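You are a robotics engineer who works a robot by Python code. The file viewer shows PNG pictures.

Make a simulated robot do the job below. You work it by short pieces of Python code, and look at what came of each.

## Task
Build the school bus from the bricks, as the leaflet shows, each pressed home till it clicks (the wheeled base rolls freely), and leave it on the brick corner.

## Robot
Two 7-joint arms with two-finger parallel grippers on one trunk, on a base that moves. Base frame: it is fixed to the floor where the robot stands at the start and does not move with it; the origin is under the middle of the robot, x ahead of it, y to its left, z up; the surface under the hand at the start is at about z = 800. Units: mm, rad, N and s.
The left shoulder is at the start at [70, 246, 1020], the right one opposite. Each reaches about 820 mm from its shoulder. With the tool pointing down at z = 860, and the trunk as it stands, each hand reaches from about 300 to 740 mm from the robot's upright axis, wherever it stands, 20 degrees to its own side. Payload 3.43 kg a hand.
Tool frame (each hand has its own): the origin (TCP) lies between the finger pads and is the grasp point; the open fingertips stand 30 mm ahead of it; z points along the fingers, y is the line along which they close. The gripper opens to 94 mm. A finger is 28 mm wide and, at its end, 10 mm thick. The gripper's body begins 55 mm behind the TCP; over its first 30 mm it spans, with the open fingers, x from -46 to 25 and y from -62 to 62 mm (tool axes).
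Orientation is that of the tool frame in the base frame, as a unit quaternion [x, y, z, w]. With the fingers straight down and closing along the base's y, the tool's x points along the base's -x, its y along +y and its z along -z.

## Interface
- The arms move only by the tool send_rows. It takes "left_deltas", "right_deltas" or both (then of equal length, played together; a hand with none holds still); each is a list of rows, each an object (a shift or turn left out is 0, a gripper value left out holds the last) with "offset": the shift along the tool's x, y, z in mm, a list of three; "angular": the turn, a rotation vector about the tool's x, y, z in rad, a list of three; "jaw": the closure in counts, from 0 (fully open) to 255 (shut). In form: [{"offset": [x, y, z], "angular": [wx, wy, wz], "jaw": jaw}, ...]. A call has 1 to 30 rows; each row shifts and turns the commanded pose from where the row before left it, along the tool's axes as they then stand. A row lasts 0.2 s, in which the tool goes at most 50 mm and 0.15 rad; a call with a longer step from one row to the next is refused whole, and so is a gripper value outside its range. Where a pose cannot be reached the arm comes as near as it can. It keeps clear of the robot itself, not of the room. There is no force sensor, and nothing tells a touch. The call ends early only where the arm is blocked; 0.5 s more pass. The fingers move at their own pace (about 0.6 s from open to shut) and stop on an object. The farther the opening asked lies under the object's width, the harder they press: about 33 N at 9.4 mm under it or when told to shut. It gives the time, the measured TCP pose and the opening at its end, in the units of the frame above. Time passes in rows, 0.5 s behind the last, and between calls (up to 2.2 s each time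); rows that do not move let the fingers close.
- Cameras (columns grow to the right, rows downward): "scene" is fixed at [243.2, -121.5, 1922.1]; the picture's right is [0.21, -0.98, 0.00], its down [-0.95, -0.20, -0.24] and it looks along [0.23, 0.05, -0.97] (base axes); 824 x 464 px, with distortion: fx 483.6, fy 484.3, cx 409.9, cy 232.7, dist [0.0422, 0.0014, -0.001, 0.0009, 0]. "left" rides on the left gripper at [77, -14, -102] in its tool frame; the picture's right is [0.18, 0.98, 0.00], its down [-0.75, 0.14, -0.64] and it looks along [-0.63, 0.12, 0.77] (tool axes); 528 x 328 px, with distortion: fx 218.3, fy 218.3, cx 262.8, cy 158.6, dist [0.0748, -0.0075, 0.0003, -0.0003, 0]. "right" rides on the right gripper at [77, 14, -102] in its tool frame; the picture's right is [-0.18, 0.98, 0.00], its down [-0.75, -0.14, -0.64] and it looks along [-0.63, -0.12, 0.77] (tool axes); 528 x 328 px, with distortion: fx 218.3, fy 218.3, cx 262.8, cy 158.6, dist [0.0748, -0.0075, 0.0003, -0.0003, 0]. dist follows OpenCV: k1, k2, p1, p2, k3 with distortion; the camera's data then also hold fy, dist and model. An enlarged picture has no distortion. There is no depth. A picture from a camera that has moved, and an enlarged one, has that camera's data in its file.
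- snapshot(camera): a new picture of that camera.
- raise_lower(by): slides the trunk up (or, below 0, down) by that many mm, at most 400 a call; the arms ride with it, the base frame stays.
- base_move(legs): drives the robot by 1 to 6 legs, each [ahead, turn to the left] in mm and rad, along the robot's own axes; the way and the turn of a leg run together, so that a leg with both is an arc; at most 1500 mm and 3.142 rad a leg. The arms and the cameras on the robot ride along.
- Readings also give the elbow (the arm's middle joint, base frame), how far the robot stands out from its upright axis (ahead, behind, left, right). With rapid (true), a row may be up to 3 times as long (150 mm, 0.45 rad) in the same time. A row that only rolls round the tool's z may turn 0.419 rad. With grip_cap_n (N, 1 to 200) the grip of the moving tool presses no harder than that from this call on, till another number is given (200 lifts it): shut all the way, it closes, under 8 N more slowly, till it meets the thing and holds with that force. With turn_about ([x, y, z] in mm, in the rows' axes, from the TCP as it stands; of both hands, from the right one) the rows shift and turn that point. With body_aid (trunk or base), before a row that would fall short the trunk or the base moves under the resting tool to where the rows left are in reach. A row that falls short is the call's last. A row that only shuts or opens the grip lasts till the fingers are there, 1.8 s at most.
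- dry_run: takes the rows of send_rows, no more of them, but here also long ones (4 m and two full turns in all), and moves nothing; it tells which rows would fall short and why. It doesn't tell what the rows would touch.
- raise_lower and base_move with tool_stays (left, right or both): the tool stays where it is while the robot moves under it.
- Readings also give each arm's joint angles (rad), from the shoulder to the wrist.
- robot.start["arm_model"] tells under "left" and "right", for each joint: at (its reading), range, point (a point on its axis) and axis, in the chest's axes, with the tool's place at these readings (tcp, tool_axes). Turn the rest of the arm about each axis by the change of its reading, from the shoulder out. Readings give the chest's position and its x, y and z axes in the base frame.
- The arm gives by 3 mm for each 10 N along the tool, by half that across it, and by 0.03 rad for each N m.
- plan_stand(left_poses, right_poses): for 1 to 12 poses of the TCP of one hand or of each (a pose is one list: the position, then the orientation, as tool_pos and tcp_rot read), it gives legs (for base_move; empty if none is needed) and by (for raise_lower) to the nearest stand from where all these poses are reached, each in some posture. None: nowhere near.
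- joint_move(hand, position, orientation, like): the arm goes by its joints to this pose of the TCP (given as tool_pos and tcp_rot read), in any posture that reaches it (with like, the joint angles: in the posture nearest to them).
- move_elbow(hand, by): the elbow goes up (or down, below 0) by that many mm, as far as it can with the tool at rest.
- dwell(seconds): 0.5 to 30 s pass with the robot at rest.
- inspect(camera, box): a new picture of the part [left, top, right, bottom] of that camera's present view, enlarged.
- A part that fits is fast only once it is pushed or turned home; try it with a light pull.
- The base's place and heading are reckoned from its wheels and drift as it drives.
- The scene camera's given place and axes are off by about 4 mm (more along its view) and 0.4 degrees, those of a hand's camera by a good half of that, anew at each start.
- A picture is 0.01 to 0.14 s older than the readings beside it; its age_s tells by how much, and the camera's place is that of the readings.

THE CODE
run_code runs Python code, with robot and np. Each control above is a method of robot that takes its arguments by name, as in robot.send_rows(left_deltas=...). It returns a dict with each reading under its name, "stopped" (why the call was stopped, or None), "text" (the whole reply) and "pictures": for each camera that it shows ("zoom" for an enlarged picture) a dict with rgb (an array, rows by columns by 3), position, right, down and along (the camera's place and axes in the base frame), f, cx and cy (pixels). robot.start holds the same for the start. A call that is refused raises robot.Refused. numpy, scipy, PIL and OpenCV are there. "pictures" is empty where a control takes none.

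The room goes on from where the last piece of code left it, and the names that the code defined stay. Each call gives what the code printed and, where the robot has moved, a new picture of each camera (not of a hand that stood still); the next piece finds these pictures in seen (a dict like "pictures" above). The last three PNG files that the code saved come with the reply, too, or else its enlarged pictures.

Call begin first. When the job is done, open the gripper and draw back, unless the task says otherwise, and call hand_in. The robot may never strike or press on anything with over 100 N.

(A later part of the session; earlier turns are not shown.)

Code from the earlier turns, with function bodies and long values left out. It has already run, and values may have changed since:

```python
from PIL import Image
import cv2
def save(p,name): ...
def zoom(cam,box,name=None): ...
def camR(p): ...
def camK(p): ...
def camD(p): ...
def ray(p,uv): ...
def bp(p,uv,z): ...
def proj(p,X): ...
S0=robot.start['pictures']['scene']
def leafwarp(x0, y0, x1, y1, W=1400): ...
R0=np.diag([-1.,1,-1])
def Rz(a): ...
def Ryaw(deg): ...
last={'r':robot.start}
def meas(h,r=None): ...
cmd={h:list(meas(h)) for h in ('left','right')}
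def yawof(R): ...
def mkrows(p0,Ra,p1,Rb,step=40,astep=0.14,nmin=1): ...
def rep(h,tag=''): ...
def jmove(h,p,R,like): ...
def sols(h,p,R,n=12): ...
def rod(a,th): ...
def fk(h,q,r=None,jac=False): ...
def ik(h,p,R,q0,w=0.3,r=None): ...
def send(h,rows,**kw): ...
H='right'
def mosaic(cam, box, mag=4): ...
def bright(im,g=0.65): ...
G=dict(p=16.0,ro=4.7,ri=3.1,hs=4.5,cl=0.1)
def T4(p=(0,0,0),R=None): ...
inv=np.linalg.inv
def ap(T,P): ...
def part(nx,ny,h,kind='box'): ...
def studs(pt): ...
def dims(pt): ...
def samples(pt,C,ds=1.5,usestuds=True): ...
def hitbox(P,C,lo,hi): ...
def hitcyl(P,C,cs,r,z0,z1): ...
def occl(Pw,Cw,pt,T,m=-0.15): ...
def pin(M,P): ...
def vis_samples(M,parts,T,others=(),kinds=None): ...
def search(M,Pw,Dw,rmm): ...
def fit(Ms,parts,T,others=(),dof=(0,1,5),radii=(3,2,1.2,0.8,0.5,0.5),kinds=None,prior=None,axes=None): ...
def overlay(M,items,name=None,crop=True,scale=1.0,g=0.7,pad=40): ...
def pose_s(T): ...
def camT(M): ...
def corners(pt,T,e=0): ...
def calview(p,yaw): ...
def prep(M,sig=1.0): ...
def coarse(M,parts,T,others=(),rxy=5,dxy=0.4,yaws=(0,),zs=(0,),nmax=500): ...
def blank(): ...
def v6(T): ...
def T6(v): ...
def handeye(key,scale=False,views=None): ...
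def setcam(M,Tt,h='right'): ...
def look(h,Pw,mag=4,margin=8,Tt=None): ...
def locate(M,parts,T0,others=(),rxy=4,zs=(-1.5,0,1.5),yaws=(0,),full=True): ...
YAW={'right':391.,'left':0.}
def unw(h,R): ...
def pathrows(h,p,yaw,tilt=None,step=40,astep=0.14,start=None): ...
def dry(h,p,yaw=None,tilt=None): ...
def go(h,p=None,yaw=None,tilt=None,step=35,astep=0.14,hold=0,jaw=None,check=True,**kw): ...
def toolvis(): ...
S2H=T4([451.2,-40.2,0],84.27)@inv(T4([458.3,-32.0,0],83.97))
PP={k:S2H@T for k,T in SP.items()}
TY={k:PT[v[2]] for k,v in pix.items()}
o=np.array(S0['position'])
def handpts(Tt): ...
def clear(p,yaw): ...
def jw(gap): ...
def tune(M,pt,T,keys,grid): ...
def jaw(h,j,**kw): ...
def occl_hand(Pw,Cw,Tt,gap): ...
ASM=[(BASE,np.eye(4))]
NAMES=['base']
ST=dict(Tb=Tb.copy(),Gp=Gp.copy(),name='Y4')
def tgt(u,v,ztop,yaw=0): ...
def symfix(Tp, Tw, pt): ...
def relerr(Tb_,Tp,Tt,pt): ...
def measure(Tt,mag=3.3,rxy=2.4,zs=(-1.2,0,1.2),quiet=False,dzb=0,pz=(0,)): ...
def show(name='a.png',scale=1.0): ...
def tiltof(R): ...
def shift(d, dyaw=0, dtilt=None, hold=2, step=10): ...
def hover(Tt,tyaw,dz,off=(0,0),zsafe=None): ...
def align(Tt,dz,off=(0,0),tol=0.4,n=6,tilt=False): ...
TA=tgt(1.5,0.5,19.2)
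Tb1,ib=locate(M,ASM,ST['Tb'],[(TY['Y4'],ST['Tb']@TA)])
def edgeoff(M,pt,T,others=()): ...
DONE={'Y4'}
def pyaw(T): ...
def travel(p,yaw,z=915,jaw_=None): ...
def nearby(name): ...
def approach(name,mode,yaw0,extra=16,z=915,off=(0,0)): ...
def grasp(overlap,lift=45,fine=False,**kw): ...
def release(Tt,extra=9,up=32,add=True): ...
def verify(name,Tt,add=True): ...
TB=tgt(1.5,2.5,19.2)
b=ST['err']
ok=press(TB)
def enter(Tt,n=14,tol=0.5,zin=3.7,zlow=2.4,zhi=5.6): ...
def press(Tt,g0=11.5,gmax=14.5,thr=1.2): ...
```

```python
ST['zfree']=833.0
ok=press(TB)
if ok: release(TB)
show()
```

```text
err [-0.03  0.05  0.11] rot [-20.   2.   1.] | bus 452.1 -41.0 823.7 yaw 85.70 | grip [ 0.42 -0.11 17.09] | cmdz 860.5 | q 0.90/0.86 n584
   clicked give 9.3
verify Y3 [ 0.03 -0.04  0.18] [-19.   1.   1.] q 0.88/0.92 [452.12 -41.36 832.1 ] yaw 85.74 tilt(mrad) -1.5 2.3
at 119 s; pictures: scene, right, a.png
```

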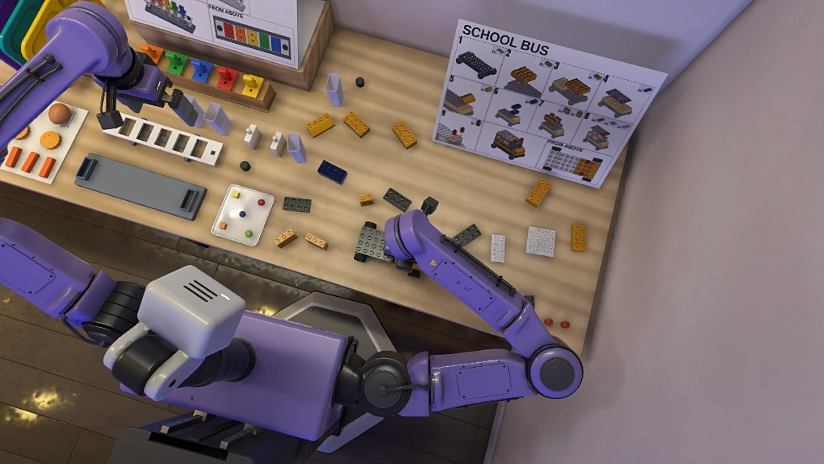

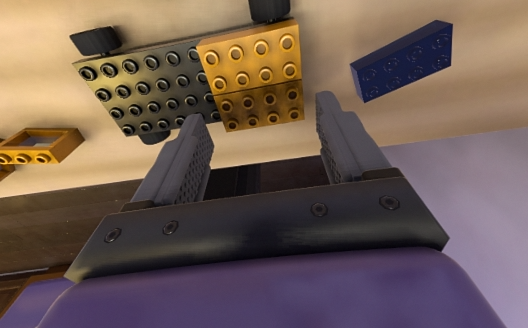

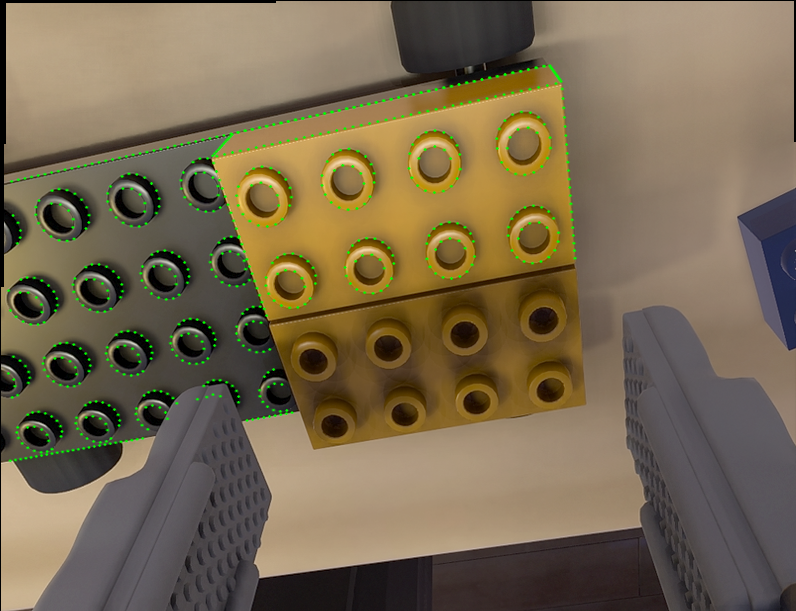

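```python
def show(name='a.png',scale=1.0,g=0.7):
    pt=TY[ST['name']]; A=[a for a,n in zip(ASM,NAMES) if n!=ST['name']]
    overlay(ST['M'],[(A,ST['Tb'],[(pt,ST['Tp'])]),(pt,ST['Tp'],[(q,ST['Tb']@T) for q,T in A[1:]])],name,scale=scale,crop=False,g=g)
travel(ap(ST['Tb'],[-40,5,75]),265)
r=jmove(H,cmd[H][0],265,last['r']['right_joint angles'])
verify('Y3',TB); show(scale=1.3); verify('Y4',TA)
q=np.array(last['r']['right_joint angles'])
for k in PP:
    if k in DONE: continue
    T=PP[k]; out=[]
    for y in (pyaw(T)%90+np.arange(0,360,90)):
        q0=q.copy(); q0[6]=np.clip(q[6]-np.radians(y-265),-2.9,2.9); p=T[:3,3]+[0,0,20]
        q1,e=ik(H,p,Ryaw(y),q0); out.append('%s%.0f:%s j7 %.1f%s'%('w' if round((y-pyaw(T))/90)%2==0 else 'l',y,clear(p,y),q1[6],' X' if e>1 else ''))
    print(k,T[:2,3].round(),' | '.join(out))
```

```text
verify Y3 [-0.49 -0.11 -0.34] [-20.   9.   1.] q 0.92/0.94 [453.25 -40.05 831.26] yaw 85.88 tilt(mrad) 0.2 -2.2
verify Y4 [-0.57  0.09 -1.53] [14.  7. -1.] q 0.88/0.97 [453.27 -40.   831.81] yaw 85.98 tilt(mrad) -14.5 -1.4
S [725. 204.] l45:(687, 222) j7 2.4 | w135:(677, 184) j7 0.9 | l225:(700, 210) j7 -0.7 | w315:(698, 217) j7 -2.3
Y1 [747. 117.] w57:(592, 139) j7 2.2 | l147:(605, 105) j7 0.7 | w237:(620, 123) j7 -0.9 | l327:(613, 124) j7 -2.5
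Y2 [745.  -6.] w46:(477, 26) j7 2.4 | l136:(469, 16) j7 0.8 | w226:(491, 26) j7 -0.8 | l316:(488, 39) j7 -2.3
Y5 [ 666. -354.] l67:(109, 0) j7 1.4 | w157:(141, 18) j7 -0.1 | l247:(150, 0) j7 -1.7 | w337:(137, 26) j7 -3.0 X
B1 [612. 145.] w75:(601, 208) j7 2.5 | l165:(639, 185) j7 0.9 | w255:(643, 200) j7 -0.7 | l345:(635, 203) j7 -2.2
B2 [ 422. -201.] l13:(276, 266) j7 2.9 | w103:(233, 255) j7 1.4 | l193:(270, 236) j7 -0.2 | w283:(282, 255) j7 -1.8
K1 [579. -25.] w68:(430, 119) j7 2.4 | l158:(464, 116) j7 0.9 | w248:(472, 119) j7 -0.7 | l338:(459, 160) j7 -2.3
K2 [ 526. -206.] l46:(258, 153) j7 2.4 | w136:(251, 157) j7 0.8 | l226:(273, 152) j7 -0.8 | w316:(270, 156) j7 -2.3
K3 [ 399. -354.] l11:(122, 270) j7 2.4 | w101:(78, 262) j7 0.8 | l191:(116, 236) j7 -0.7 | w281:(128, 258) j7 -2.3
K4 [516. 209.] l6:(695, 298) j7 3.0 X | w96:(652, 296) j7 2.4 | l186:(691, 301) j7 0.9 | w276:(700, 304) j7 -0.7
W24 [ 512. -282.] w7:(203, 176) j7 2.8 | l97:(160, 156) j7 1.2 | w187:(199, 145) j7 -0.3 | l277:(209, 156) j7 -1.9
YP [ 575. -464.] w7:(27, 109) j7 2.3 | l97:(-16, 75) j7 0.7 | w187:(22, 75) j7 -0.9 | l277:(32, 75) j7 -2.4
W44 [ 550. -378.] w3:(111, 139) j7 2.6 | l93:(69, 110) j7 1.0 | w183:(109, 106) j7 -0.5 | l273:(115, 110) j7 -2.1
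w2a [559.  46.] l25:(535, 173) j7 3.0 | w115:(492, 189) j7 1.8 | l205:(525, 173) j7 0.2 | w295:(532, 187) j7 -1.4
w2b [524. -46.] w86:(403, 172) j7 2.1 | l176:(443, 176) j7 0.6 | w266:(444, 172) j7 -1.0 | l356:(444, 212) j7 -2.6
w3a [434. 135.] w76:(577, 321) j7 2.9 | l166:(615, 302) j7 1.4 | w256:(618, 321) j7 -0.2 | l346:(611, 337) j7 -1.8
w3b [426. 208.] l47:(663, 372) j7 3.0 | w137:(657, 354) j7 1.9 | l227:(679, 372) j7 0.4 | w317:(675, 402) j7 -1.2
r1 [ 366. -419.] w0:(56, 310) j7 2.3 | l90:(14, 288) j7 0.7 | w180:(54, 269) j7 -0.8 | l270:(58, 288) j7 -2.4
r2 [ 370. -456.] w0:(20, 306) j7 2.2 | l90:(-22, 281) j7 0.7 | w180:(18, 263) j7 -0.9 | l270:(22, 281) j7 -2.5
at 124 s; pictures: scene, right, a.png
```

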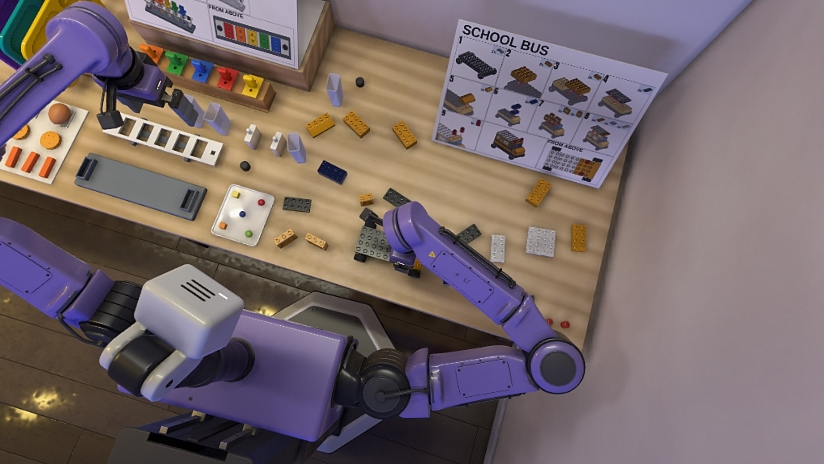

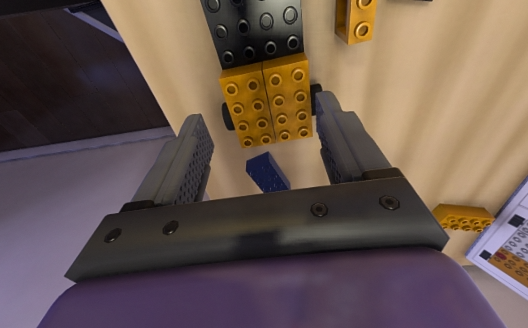

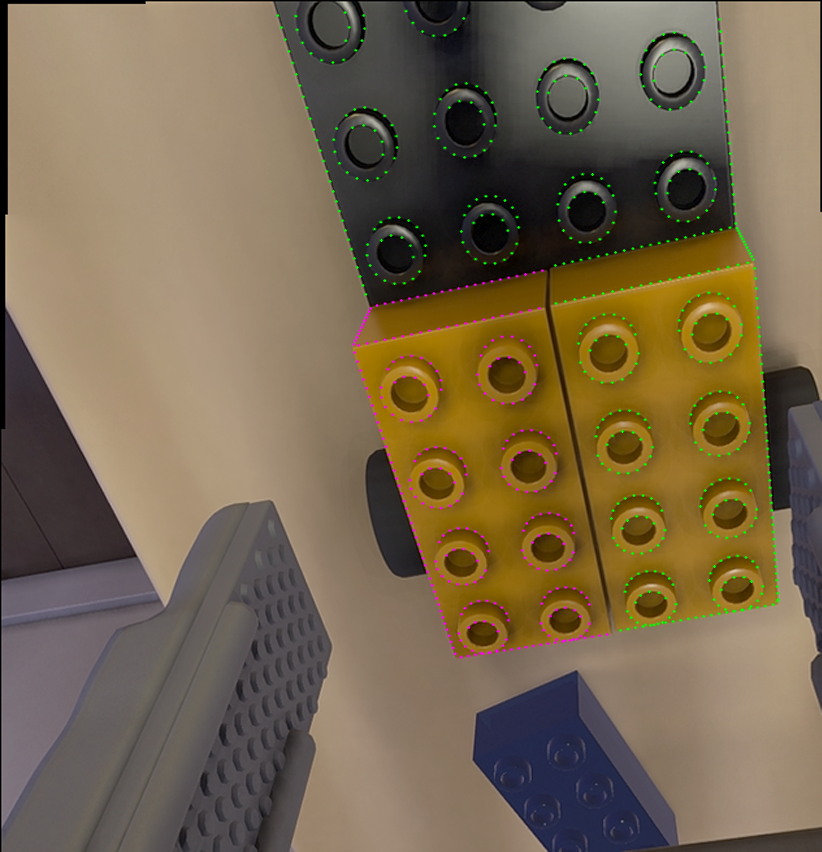

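```python
ST['name']='Y3'
def seebus(mag=3,center=None,rxy=3.2,zs=(-2,-1,0,1,2),dz=0,skip=(),others=()):
    Tb_=ST['Tb'].copy(); Tb_[2,3]+=dz; c=cmd[H][0]-[0,0,35]
    M=look(H,[c+[x,y,0] for x in(-48,48) for y in(-48,48)],mag); A=[a for a,n in zip(ASM,NAMES) if n not in skip]
    Tb_,ib=locate(M,A,Tb_,others,rxy=rxy,zs=zs); ST.update(M=M,Tb=Tb_); assert ib['inl']>0.55,ib['inl']
    return ap(inv(Tb_)@M['cmd'],[0,0,30])
def tippress(x,y,ztop,tyaw,give=10,gap=0,skip=(),others=(),log=False):
    # press with the fingertips on the point (x,y,ztop) of the bus frame
    yw=pyaw(ST['Tb']); yw+=90*np.round((tyaw-yw)/90); Tl=T4(ST['Tb'][:3,3],pyaw(ST['Tb']))
    p=ap(Tl,[x,y,ztop+30+5])
    if abs(yw-YAW[H])>3 or np.linalg.norm(p[:2]-cmd[H][0][:2])>10: travel(p,yw,z=p[2]+18,jaw_=jw(gap))
    else: go(H,[p[0],p[1],max(p[2],cmd[H][0][2])],yw,jaw=jw(gap),hold=3); go(H,p,step=15,hold=2)
    oth=lambda:[(q,ST['Tb']@T) for q,T in others]
    t=seebus(skip=skip,others=oth()); print('tip',t,'gap',last['r']['right_finger_gap']); zf=ST['Tb'][2,3]
    d=Tl[:3,:3]@np.array([x-t[0],y-t[1],ztop+2-t[2]]); go(H,cmd[H][0]+d,hold=1)
    for s in ([2+give] if not log else [2]+[give/4]*4):
        go(H,cmd[H][0]-[0,0,s],step=2.5,hold=2); t=seebus(dz=-max(0,s-3),zs=(-4,-3,-2,-1,0,1,2,3),skip=skip,others=oth()); print('tip',t,'give %.1f'%(zf-ST['Tb'][2,3]))
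    g=zf-ST['Tb'][2,3]; go(H,cmd[H][0]+[0,0,g],step=5); ST['Tb'][2,3]=zf
    go(H,cmd[H][0]+[0,0,22],step=12,hold=1)
tippress(-48,6,23.7,265,give=11,log=True)
jaw(H,0); verify('Y3',TB); show(scale=1.3)
```

```text
tip [-47.31   6.25  28.98] gap 0.0
tip [-47.31   6.13  24.81] give 1.1
tip [-47.32   6.12  24.72] give 3.8
tip [-47.29   5.7   24.56] give 6.4
tip [-47.3    5.69  24.5 ] give 9.1
tip [-47.33   5.74  24.38] give 11.7
verify Y3 [-0.39 -0.19 -0.56] [-8.  6.  2.] q 0.92/0.88 [453.69 -42.28 830.83] yaw 85.86 tilt(mrad) 1.6 -1.1
at 134 s; pictures: scene, right, a.png
```

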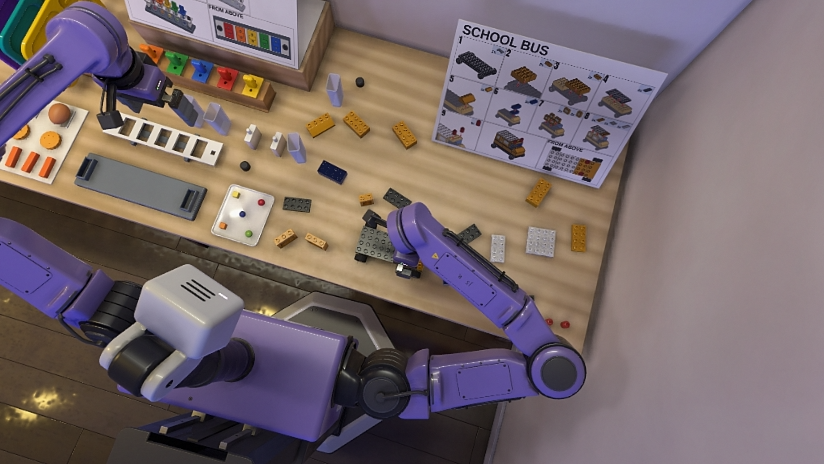

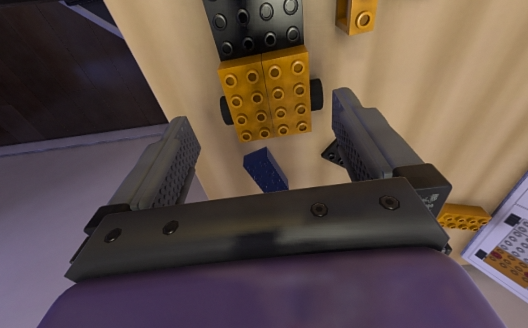

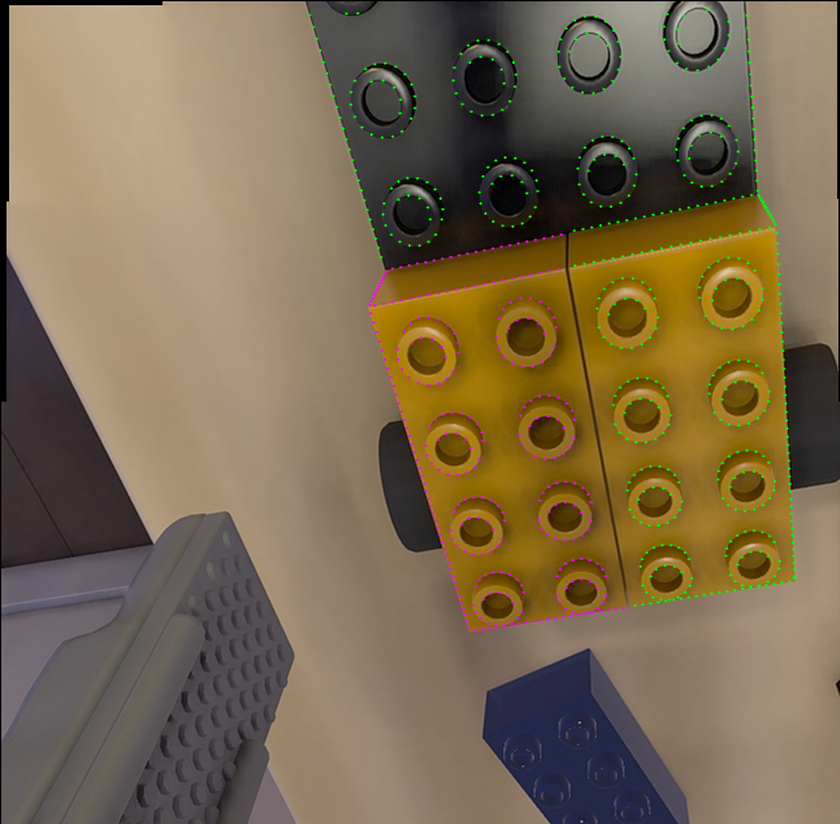

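```python
z=zoom('scene',[345,185,465,255]); im=z['rgb'].copy()
Tt=inv(S2H)@T4(*cmd[H])
for zz,c in((-85,(0,255,0)),(-130,(255,0,0))):
    uv=proj(z,ap(Tt,[[50,-15,zz],[105,-15,zz],[105,42,zz],[50,42,zz]])); cv2.polylines(im,[uv.astype(np.int32)],True,c,1)
Image.fromarray(bright(im)).save('a.png')
corn=np.array([[459,18],[668,73],[597,188],[431,140]],float); dd=ray(S0,corn)
bl,br=bp(S0,corn[[3,2]],800); e=(br-bl)/np.linalg.norm(br-bl)
tl=o+dd[0]*((bl-o)@e/(dd[0]@e)); tr=o+dd[1]*((br-o)@e/(dd[1]@e))
LF=ap(S2H,[bl,br,tr,tl]); print(LF); print(clear(PP['Y5'][:3,3]+[0,0,18],157))
```

```text
[[ 750.27  -73.09  800.  ]
 [ 711.3  -491.96  800.  ]
 [ 855.17 -505.35 1073.63]
 [ 906.9   -87.66 1056.66]]
(141, 23)
at 134 s; pictures: a.png
```

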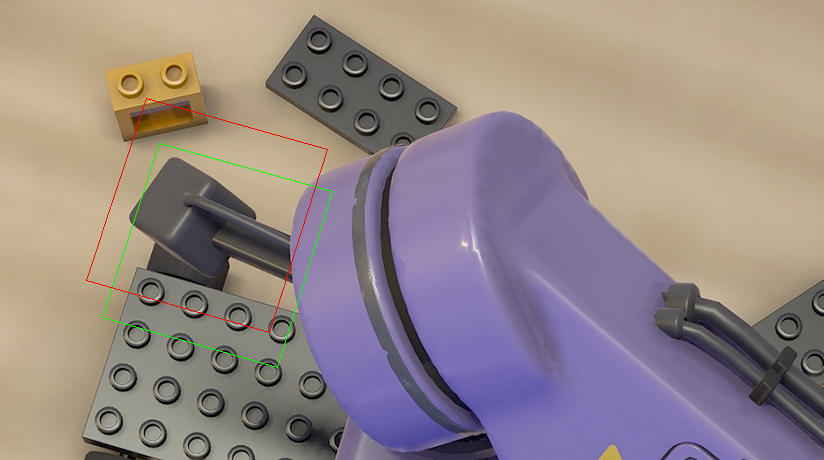

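```python
def busyaw(y0):
    y=pyaw(ST['Tb']); return y+90*np.round((y0-y)/90)
approach('Y5','w',157); grasp(11.5)
TC=tgt(5.5,0.5,19.2)
hover(TC,busyaw(85),27,off=(3,0),zsafe=915); measure(TC,rxy=5,zs=(-3,-1.5,0,1.5,3)); show()
```

```text
Y5 [ 664.6 -354.3  817.7] yaw 157.41 tilt(mrad) 0.0 0.0 q 0.90 0.89 tool yaw 157.4 (141, 36) [1.672, 1.1, 1.494, 1.211, 0.972, 1.951, -0.168]
gap 30.3 30.3 grip [-0.27 -0.16 18.83] tilt [4. 6.] q 0.92
err [ 3.32  0.72 28.09] rot [  5. -10.  -4.] | bus 454.3 -42.9 830.1 yaw 85.94 | grip [ 0.01 -0.08 18.48] | cmdz 895.9 | q 0.87/0.86 n495
at 148 s; pictures: scene, right, a.png
```

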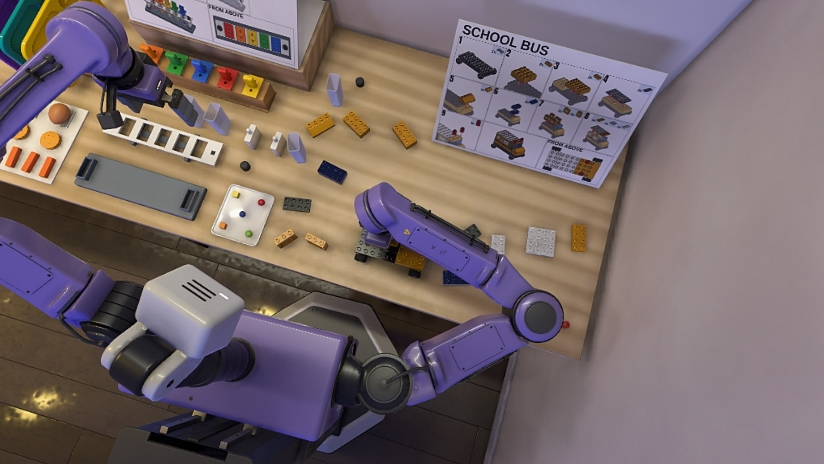

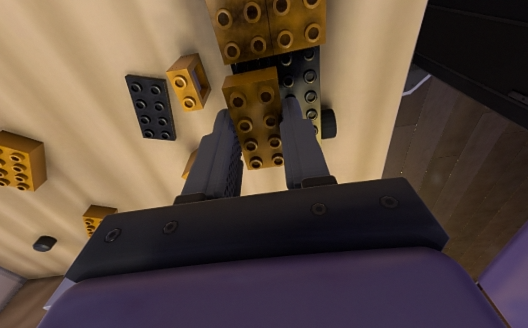

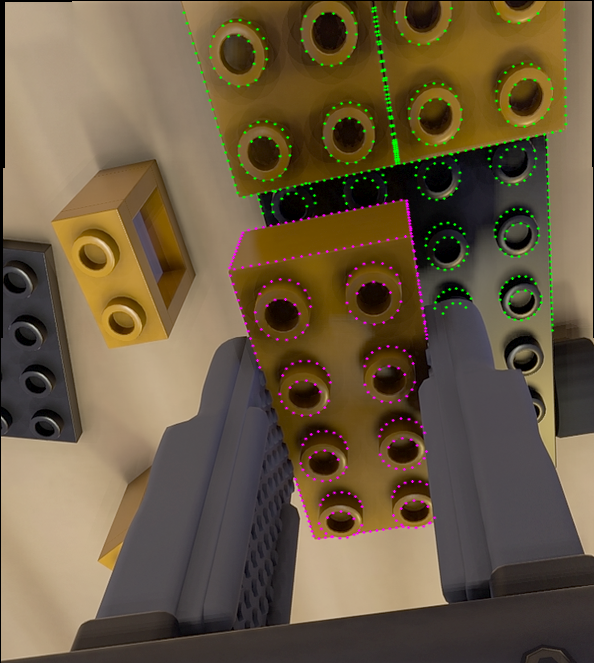

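```python
def lower(Tt,dz,off=(0,0),tilt=True):
    b,rv=ST['err'],ST['rv']; shift([off[0]-b[0],off[1]-b[1],0],-rv[2]/1000,-rv[:2]/1000*0.9 if tilt else None,hold=0); shift([0,0,dz-b[2]],step=6)
    measure(Tt,rxy=3.2,zs=(-2,-1,0,1,2)); ST['zfree']=ST['Tb'][2,3]
lower(TC,12,(2,0)); lower(TC,6.2,(0.3,0),tilt=False)
ok=enter(TC) and press(TC)
if ok: release(TC,extra=7)
show()
```

```text
err [ 0.22 -1.81 10.99] rot [-2.  2. -5.] | bus 452.6 -41.2 831.4 yaw 86.14 | grip [ 0.17 -0.04 18.21] | cmdz 879.8 | q 0.87/0.88 n457
err [0.51 0.85 6.11] rot [-0.  2.  3.] | bus 453.4 -41.5 831.5 yaw 85.94 | grip [ 0.18 -0.04 18.18] | cmdz 875.0 | q 0.88/0.87 n435
err [-0.38  0.53  6.02] rot [-3.  1.  3.] | bus 453.8 -41.0 831.6 yaw 85.93 | grip [ 0.19 -0.04 18.17] | cmdz 875.0 | q 0.90/0.89 n422
err [-0.16 -0.49  6.03] rot [-5.  1.  3.] | bus 453.2 -40.9 831.7 yaw 85.93 | grip [ 0.18 -0.04 18.18] | cmdz 875.0 | q 0.89/0.89 n423
err [-0.14 -0.85  4.62] rot [-7.  1.  3.] | bus 452.9 -40.9 830.9 yaw 85.95 | grip [ 0.19 -0.04 18.18] | cmdz 872.8 | q 0.90/0.88 n430
err [0.47 1.37 5.07] rot [-0.  2.  3.] | bus 454.4 -41.5 831.6 yaw 85.93 | grip [ 0.21 -0.04 18.16] | cmdz 874.0 | q 0.87/0.88 n418
err [-0.25 -0.09  4.98] rot [-4.  1.  3.] | bus 454.3 -41.2 831.7 yaw 85.89 | grip [ 0.2  -0.04 18.17] | cmdz 874.0 | q 0.91/0.88 n422
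err [-0.07 -0.02  3.7 ] rot [-3.  1. -2.] | bus 454.4 -41.5 830.8 yaw 86.20 | grip [ 0.17 -0.05 18.2 ] | cmdz 871.8 | q 0.90/0.89 n417
err [-0.07  0.01  3.52] rot [-3.  0. -2.] | bus 454.5 -41.5 829.8 yaw 86.20 | grip [ 0.17 -0.04 18.21] | cmdz 870.6 | q 0.91/0.88 n417
err [-0.11  0.02  0.21] rot [-7. -3. -1.] | bus 454.4 -41.4 822.9 yaw 86.19 | grip [ 0.27 -0.04 18.04] | cmdz 860.2 | q 0.90/0.86 n416
   clicked give 8.9
verify Y5 [-0.02 -0.03  0.16] [-9. -4. -2.] q 0.89/0.91 [454.57 -42.56 830.22] yaw 86.13 tilt(mrad) -4.6 2.6
at 160 s; pictures: scene, right, a.png
```

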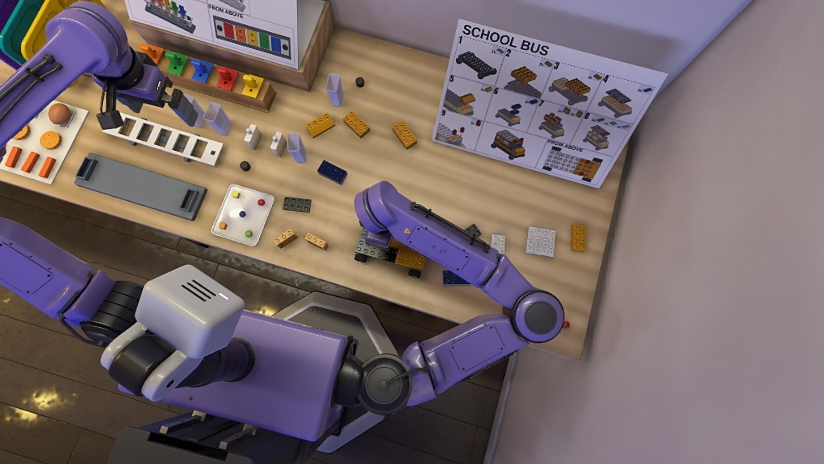

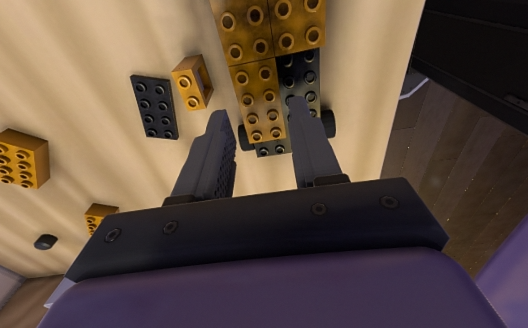

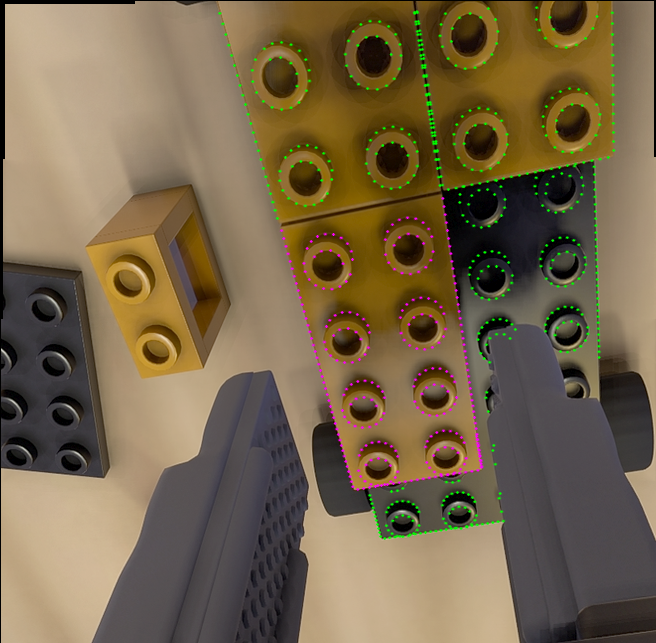

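```python
tippress(16,-15,23.7,85,give=10)
approach('Y1','w',57,extra=8); ST['width']=25.2
grasp(-1.0,lift=14,fine=True,grip_cap_n=18)
overlay(ST['pickM'],[(TY['Y1'],ST['pickT'])],'a.png',scale=1.3,crop=False);
```

```text
tip [ 15.4  -14.48  28.92] gap 0.0
tip [ 15.84 -15.6   24.61] give 10.7
Y1 [744.75 115.89 818.32] yaw 56.31 tilt(mrad) 0.0 0.0 q 0.91 0.91 tool yaw 56.3 (590, 140) [1.574, -0.007, 1.679, 0.726, 0.819, 2.016, 2.178]
   fine [-0.06 -0.65 -0.43]
gap 24.7 24.7 grip [ 0.54 -0.16 31.79] tilt [ 4. -2.] q 0.87
at 172 s; pictures: scene, right, a.png
```

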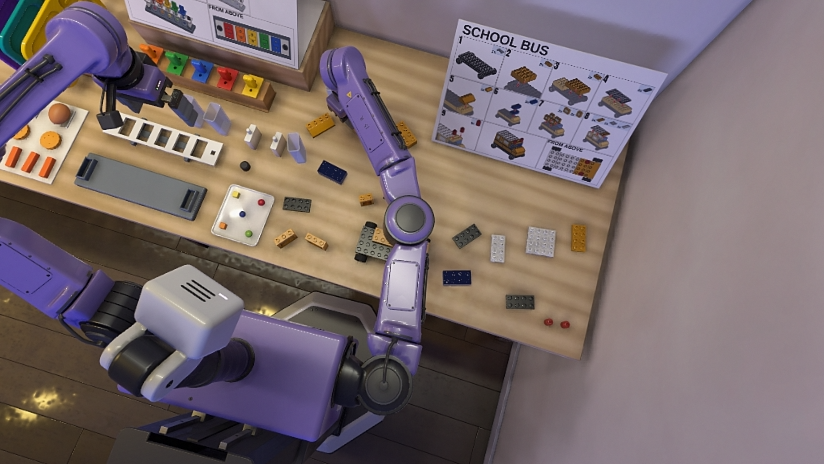

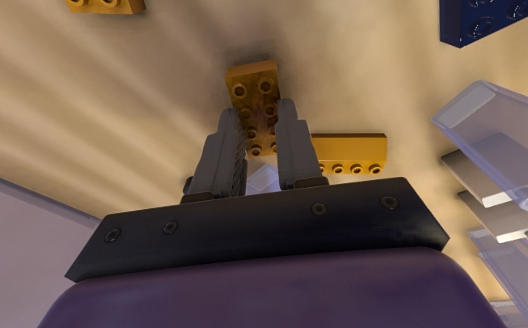

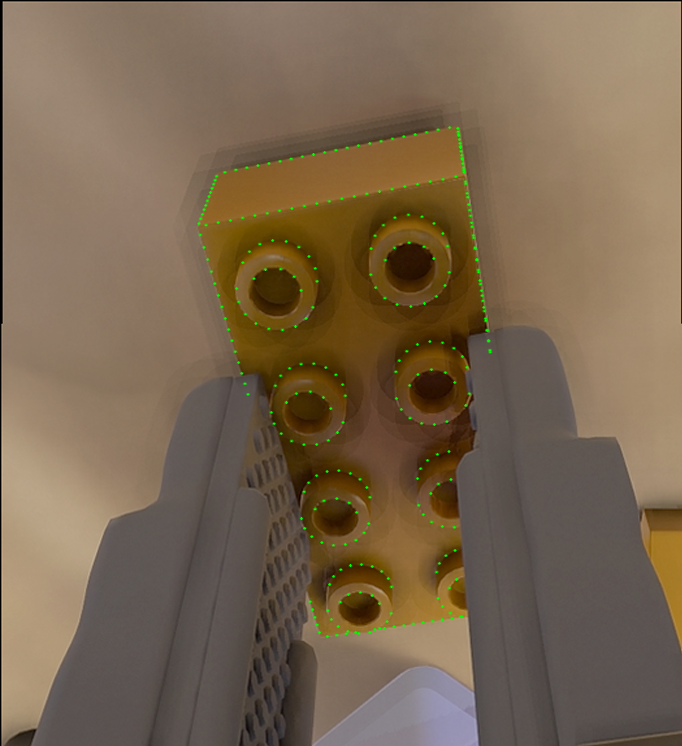

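```python
TD=tgt(5.5,2.5,19.2)
hover(TD,busyaw(85),28,off=(3,3),zsafe=925); measure(TD,rxy=5,zs=(-3,-1.5,0,1.5,3))
lower(TD,13,(2.2,2.2)); lower(TD,6.2,(0.4,0.4),tilt=False)
print(enter(TD,zlow=2.9)); show()
```

```text
err [ 1.78  2.99 25.67] rot [-3. -6.  0.] | bus 454.6 -41.1 832.5 yaw 86.28 | grip [ 0.71 -0.15 31.52] | cmdz 908.9 | q 0.90/0.88 n548
err [ 2.36  0.96 15.03] rot [ 8. -2.  0.] | bus 453.6 -41.1 830.6 yaw 86.22 | grip [ 0.65 -0.18 31.55] | cmdz 896.3 | q 0.91/0.90 n526
err [0.39 0.46 6.95] rot [ 5. -2. -1.] | bus 453.6 -41.1 829.9 yaw 86.28 | grip [ 0.64 -0.17 31.5 ] | cmdz 887.4 | q 0.90/0.89 n504
err [0.37 0.42 4.76] rot [ 4. -2. -2.] | bus 453.6 -41.0 829.8 yaw 86.31 | grip [ 0.64 -0.17 31.53] | cmdz 885.2 | q 0.89/0.88 n505
err [0.43 0.35 4.22] rot [ 4. -2. -2.] | bus 453.5 -41.1 828.5 yaw 86.33 | grip [ 0.63 -0.17 31.55] | cmdz 883.4 | q 0.91/0.87 n506
err [0.46 0.3  4.15] rot [ 2. -2. -2.] | bus 453.4 -41.1 827.3 yaw 86.34 | grip [ 0.62 -0.18 31.55] | cmdz 882.2 | q 0.90/0.88 n506
err [0.45 0.27 4.15] rot [ 1. -2. -2.] | bus 453.4 -41.1 826.1 yaw 86.35 | grip [ 0.63 -0.18 31.54] | cmdz 881.0 | q 0.91/0.88 n506
err [0.42 0.16 4.08] rot [-2. -1. -1.] | bus 453.3 -41.1 824.9 yaw 86.28 | grip [ 0.62 -0.19 31.56] | cmdz 879.8 | q 0.91/0.88 n504
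err [0.32 0.13 4.05] rot [-4.  2. -0.] | bus 453.2 -41.0 823.6 yaw 86.24 | grip [ 0.62 -0.19 31.58] | cmdz 878.6 | q 0.92/0.86 n504
err [0.2  0.1  4.12] rot [-7.  6. -1.] | bus 453.2 -41.0 822.4 yaw 86.26 | grip [ 0.67 -0.17 31.5 ] | cmdz 877.4 | q 0.92/0.86 n505
err [0.21 0.12 4.09] rot [-7.  6. -1.] | bus 453.2 -41.0 821.2 yaw 86.26 | grip [ 0.66 -0.16 31.53] | cmdz 876.2 | q 0.92/0.86 n505
err [0.17 0.13 4.14] rot [-8.  6. -1.] | bus 453.2 -41.0 819.9 yaw 86.26 | grip [ 0.67 -0.14 31.51] | cmdz 875.0 | q 0.92/0.86 n506
err [0.16 0.13 4.14] rot [-8.  6. -1.] | bus 453.2 -41.0 818.8 yaw 86.26 | grip [ 0.68 -0.14 31.49] | cmdz 873.8 | q 0.90/0.87 n505
err [0.17 0.12 4.11] rot [-9.  7. -1.] | bus 453.2 -40.9 817.5 yaw 86.27 | grip [ 0.66 -0.13 31.52] | cmdz 872.6 | q 0.91/0.87 n505
err [0.13 0.15 4.15] rot [-10.   8.  -1.] | bus 453.1 -40.9 816.3 yaw 86.28 | grip [ 0.67 -0.11 31.51] | cmdz 871.4 | q 0.91/0.86 n507
err [0.11 0.14 4.16] rot [-11.   9.  -1.] | bus 453.2 -40.9 815.1 yaw 86.30 | grip [ 0.67 -0.11 31.52] | cmdz 870.2 | q 0.90/0.87 n506
err [0.1  0.14 4.15] rot [-11.   9.  -1.] | bus 453.2 -40.9 813.8 yaw 86.30 | grip [ 0.66 -0.11 31.53] | cmdz 869.0 | q 0.89/0.87 n507
False
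at 190 s; pictures: scene, right, a.png
```

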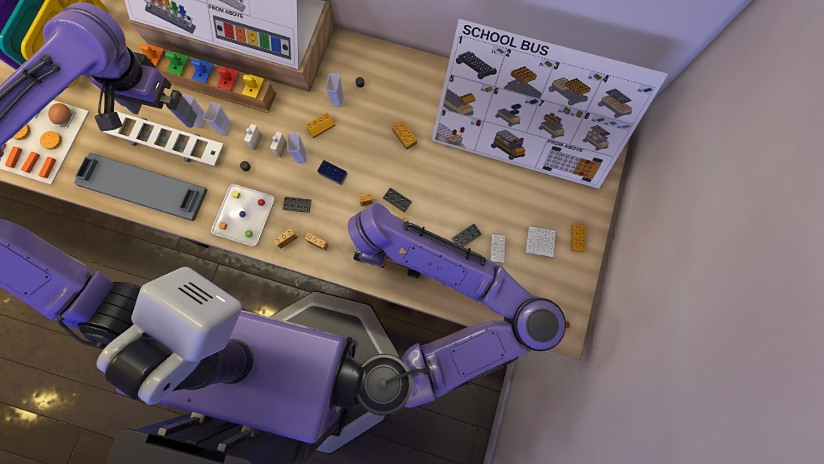

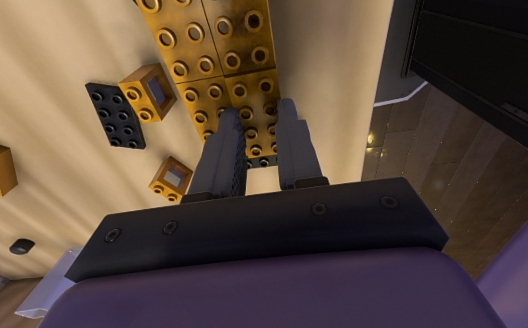

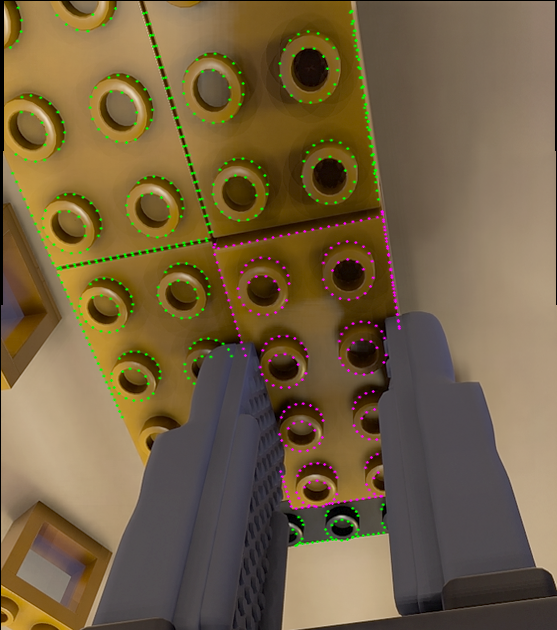

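```python
shift([0,0,14.5],step=4); ST['Tb'][2,3]=828.4; measure(TD,zs=(-2,-1,0,1,2))
def enter(Tt,n=14,tol=0.5,zin=3.7,zlow=2.4,zhi=5.6,touchok=False):
    for i in range(n):
        b,rv=ST['err'],ST['rv']; assert ST['ok'],'poor fit'
        exy=np.abs(b[:2]).max(); yawok=abs(rv[2])<9; give=ST['zfree']-ST['Tb'][2,3]
        if b[2]<zin and exy<0.75: return True
        if touchok and give>1.3 and exy<tol+0.05: return True
        if exy<tol and yawok and give<3:
            shift([0,0,max(zlow-b[2],-2.2) if b[2]>4.6 else -1.2],step=3)
        else:
            k=1.0 if exy>1.2 else 0.8
            if b[2]<4.7: shift([0,0,zhi-b[2]+max(0,give-0.5)],hold=0)
            shift([-k*b[0],-k*b[1],min(0,zhi+0.6-b[2])],-rv[2]/1000*(abs(rv[2])>4))
        b,rv=measure(Tt,zs=(-2,-1,0,1,2))
        if b[2]>zhi-0.7: ST['zfree']=ST['Tb'][2,3]
    return False
release(TD,extra=7,add=False,up=22); show(scale=1.2)
```

```text
err [0.22 0.26 4.21] rot [ 2.  7. -2.] | bus 453.4 -41.0 828.5 yaw 86.36 | grip [ 0.67 -0.21 31.53] | cmdz 883.5 | q 0.90/0.87 n505
verify Y1 [0.26 0.33 3.77] [ 0. -1.  4.] q 0.89/0.90 [454.57 -42.04 832.02] yaw 85.93 tilt(mrad) -6.4 -2.9
at 193 s; pictures: scene, right, a.png
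```

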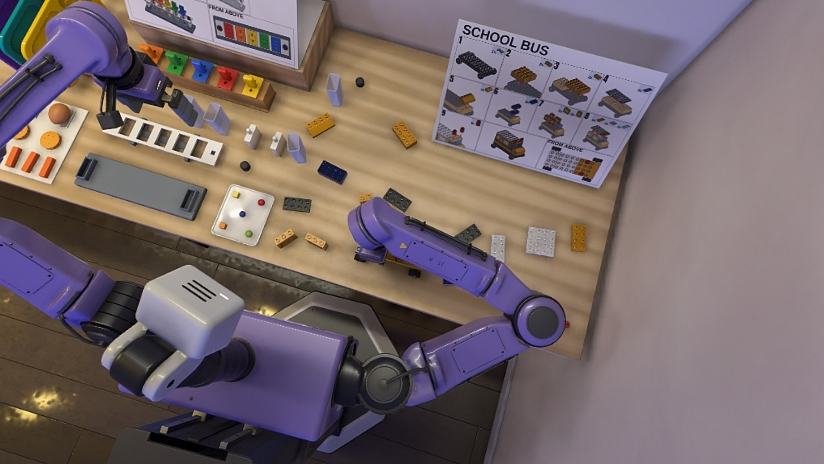

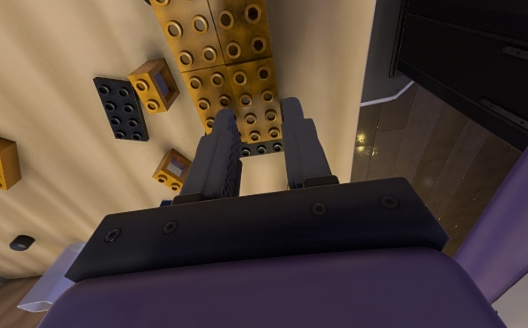

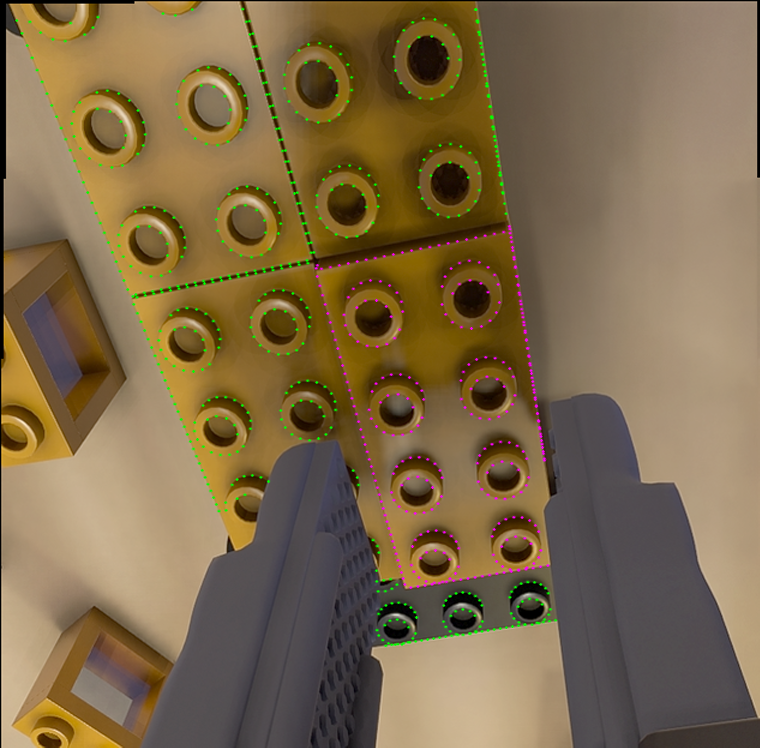

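```python
tippress(16,16,27.4,85,give=13,log=True,others=[(TY['Y1'],T4([0,0,3.6])@TD)])
jaw(H,jw(70)); verify('Y1',TD); show(scale=1.2)
```

```text
tip [15.7  15.94 33.21] gap 0.1
tip [15.9  14.95 28.38] give 1.0
tip [15.88 15.   28.12] give 4.0
tip [15.86 15.03 27.95] give 7.1
tip [15.84 15.13 25.51] give 7.9
tip [15.73 15.21 25.37] give 11.0
verify Y1 [0.04 0.32 0.48] [ 1. -5. -1.] q 0.89/0.90 [455.92 -41.43 828.45] yaw 86.50 tilt(mrad) -7.6 -2.8
at 203 s; pictures: scene, right, a.png
```

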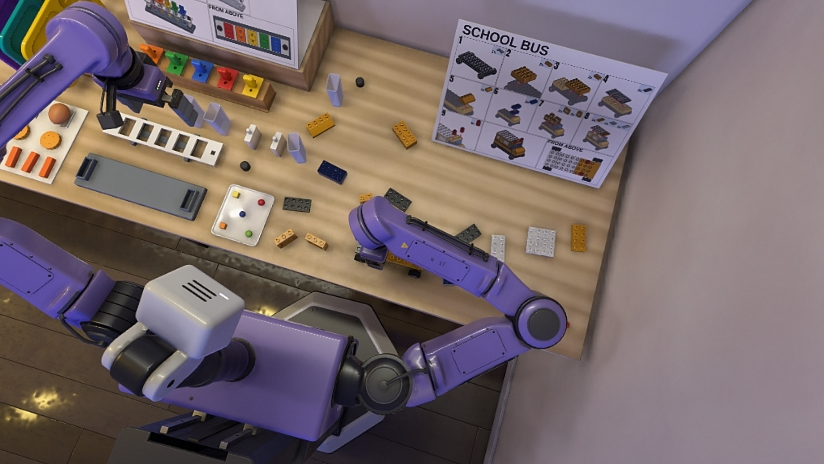

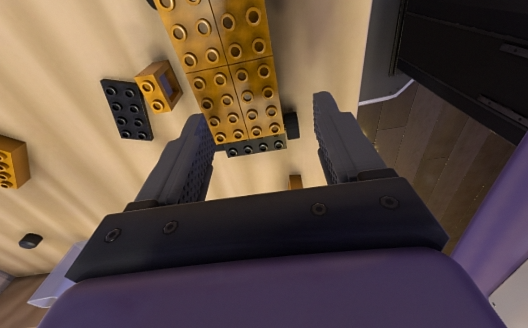

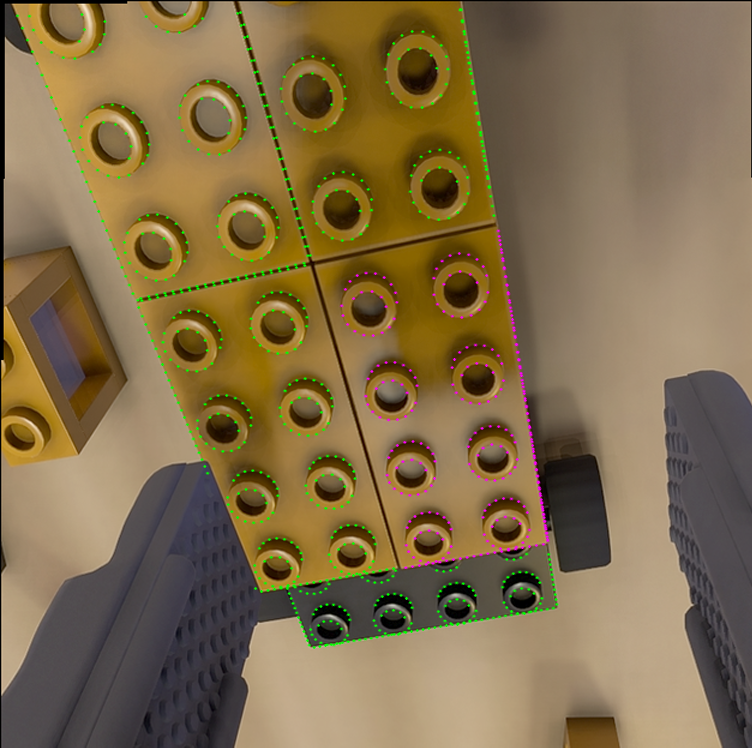

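```python
tippress(0,16,24.3,85,give=13); tippress(32,16,24.3,85,give=13)
jaw(H,jw(70)); verify('Y1',TD); show(scale=1.2)
```

```text
tip [-0.1  16.13 27.59] gap 11.4
tip [-0.62 14.35 24.34] give 13.2
tip [31.52 17.03 29.28] gap 0.0
tip [32.15 14.82 24.77] give 13.3
verify Y1 [ 0.25  0.27 -0.31] [15. -8.  1.] q 0.93/0.90 [453.56 -39.36 830.36] yaw 86.01 tilt(mrad) -2.2 -1.3
at 216 s; pictures: scene, right, a.png
```

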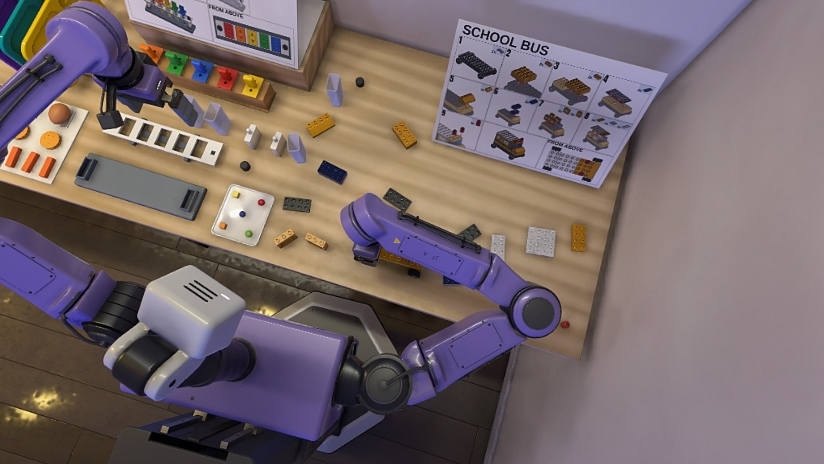

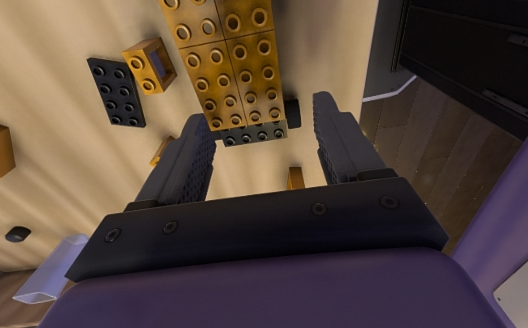

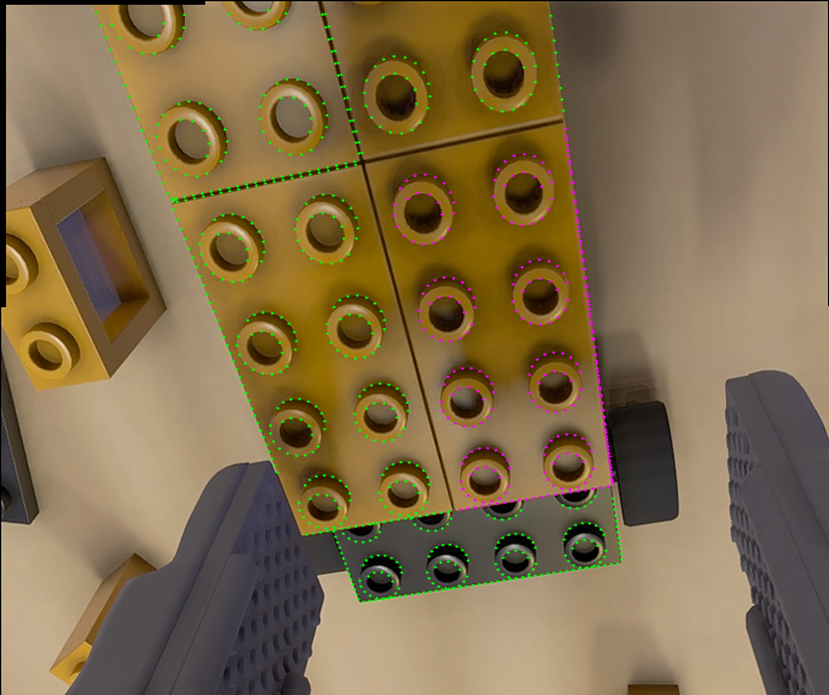

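```python
tippress(16,22,23.9,85,give=12)
approach('Y2','l',316,extra=14); grasp(11.5,grip_cap_n=200)
TE=tgt(8.5,1.5,19.2,90)
hover(TE,busyaw(85),27,off=(3,0),zsafe=915); measure(TE,rxy=5,zs=(-3,-1.5,0,1.5,3)); show()
```

```text
tip [15.3  22.   28.91] gap 9.8
tip [17.24 22.51 24.05] give 12.3
Y2 [742.37  -6.53 817.28] yaw 46.41 tilt(mrad) 0.0 0.0 q 0.98 0.92 tool yaw 316.4 (488, 48) [1.784, 0.344, 1.276, 1.037, 1.299, 1.798, -2.328]
gap 62.3 62.3 grip [-0.49 -0.12 17.98] tilt [-8. -5.] q 0.96
err [-0.03  0.94 25.04] rot [-12.   4.  -0.] | bus 454.8 -36.8 832.1 yaw 86.20 | grip [-0.27 -0.1  17.63] | cmdz 894.4 | q 0.88/0.88 n356
at 242 s; pictures: scene, right, a.png
```

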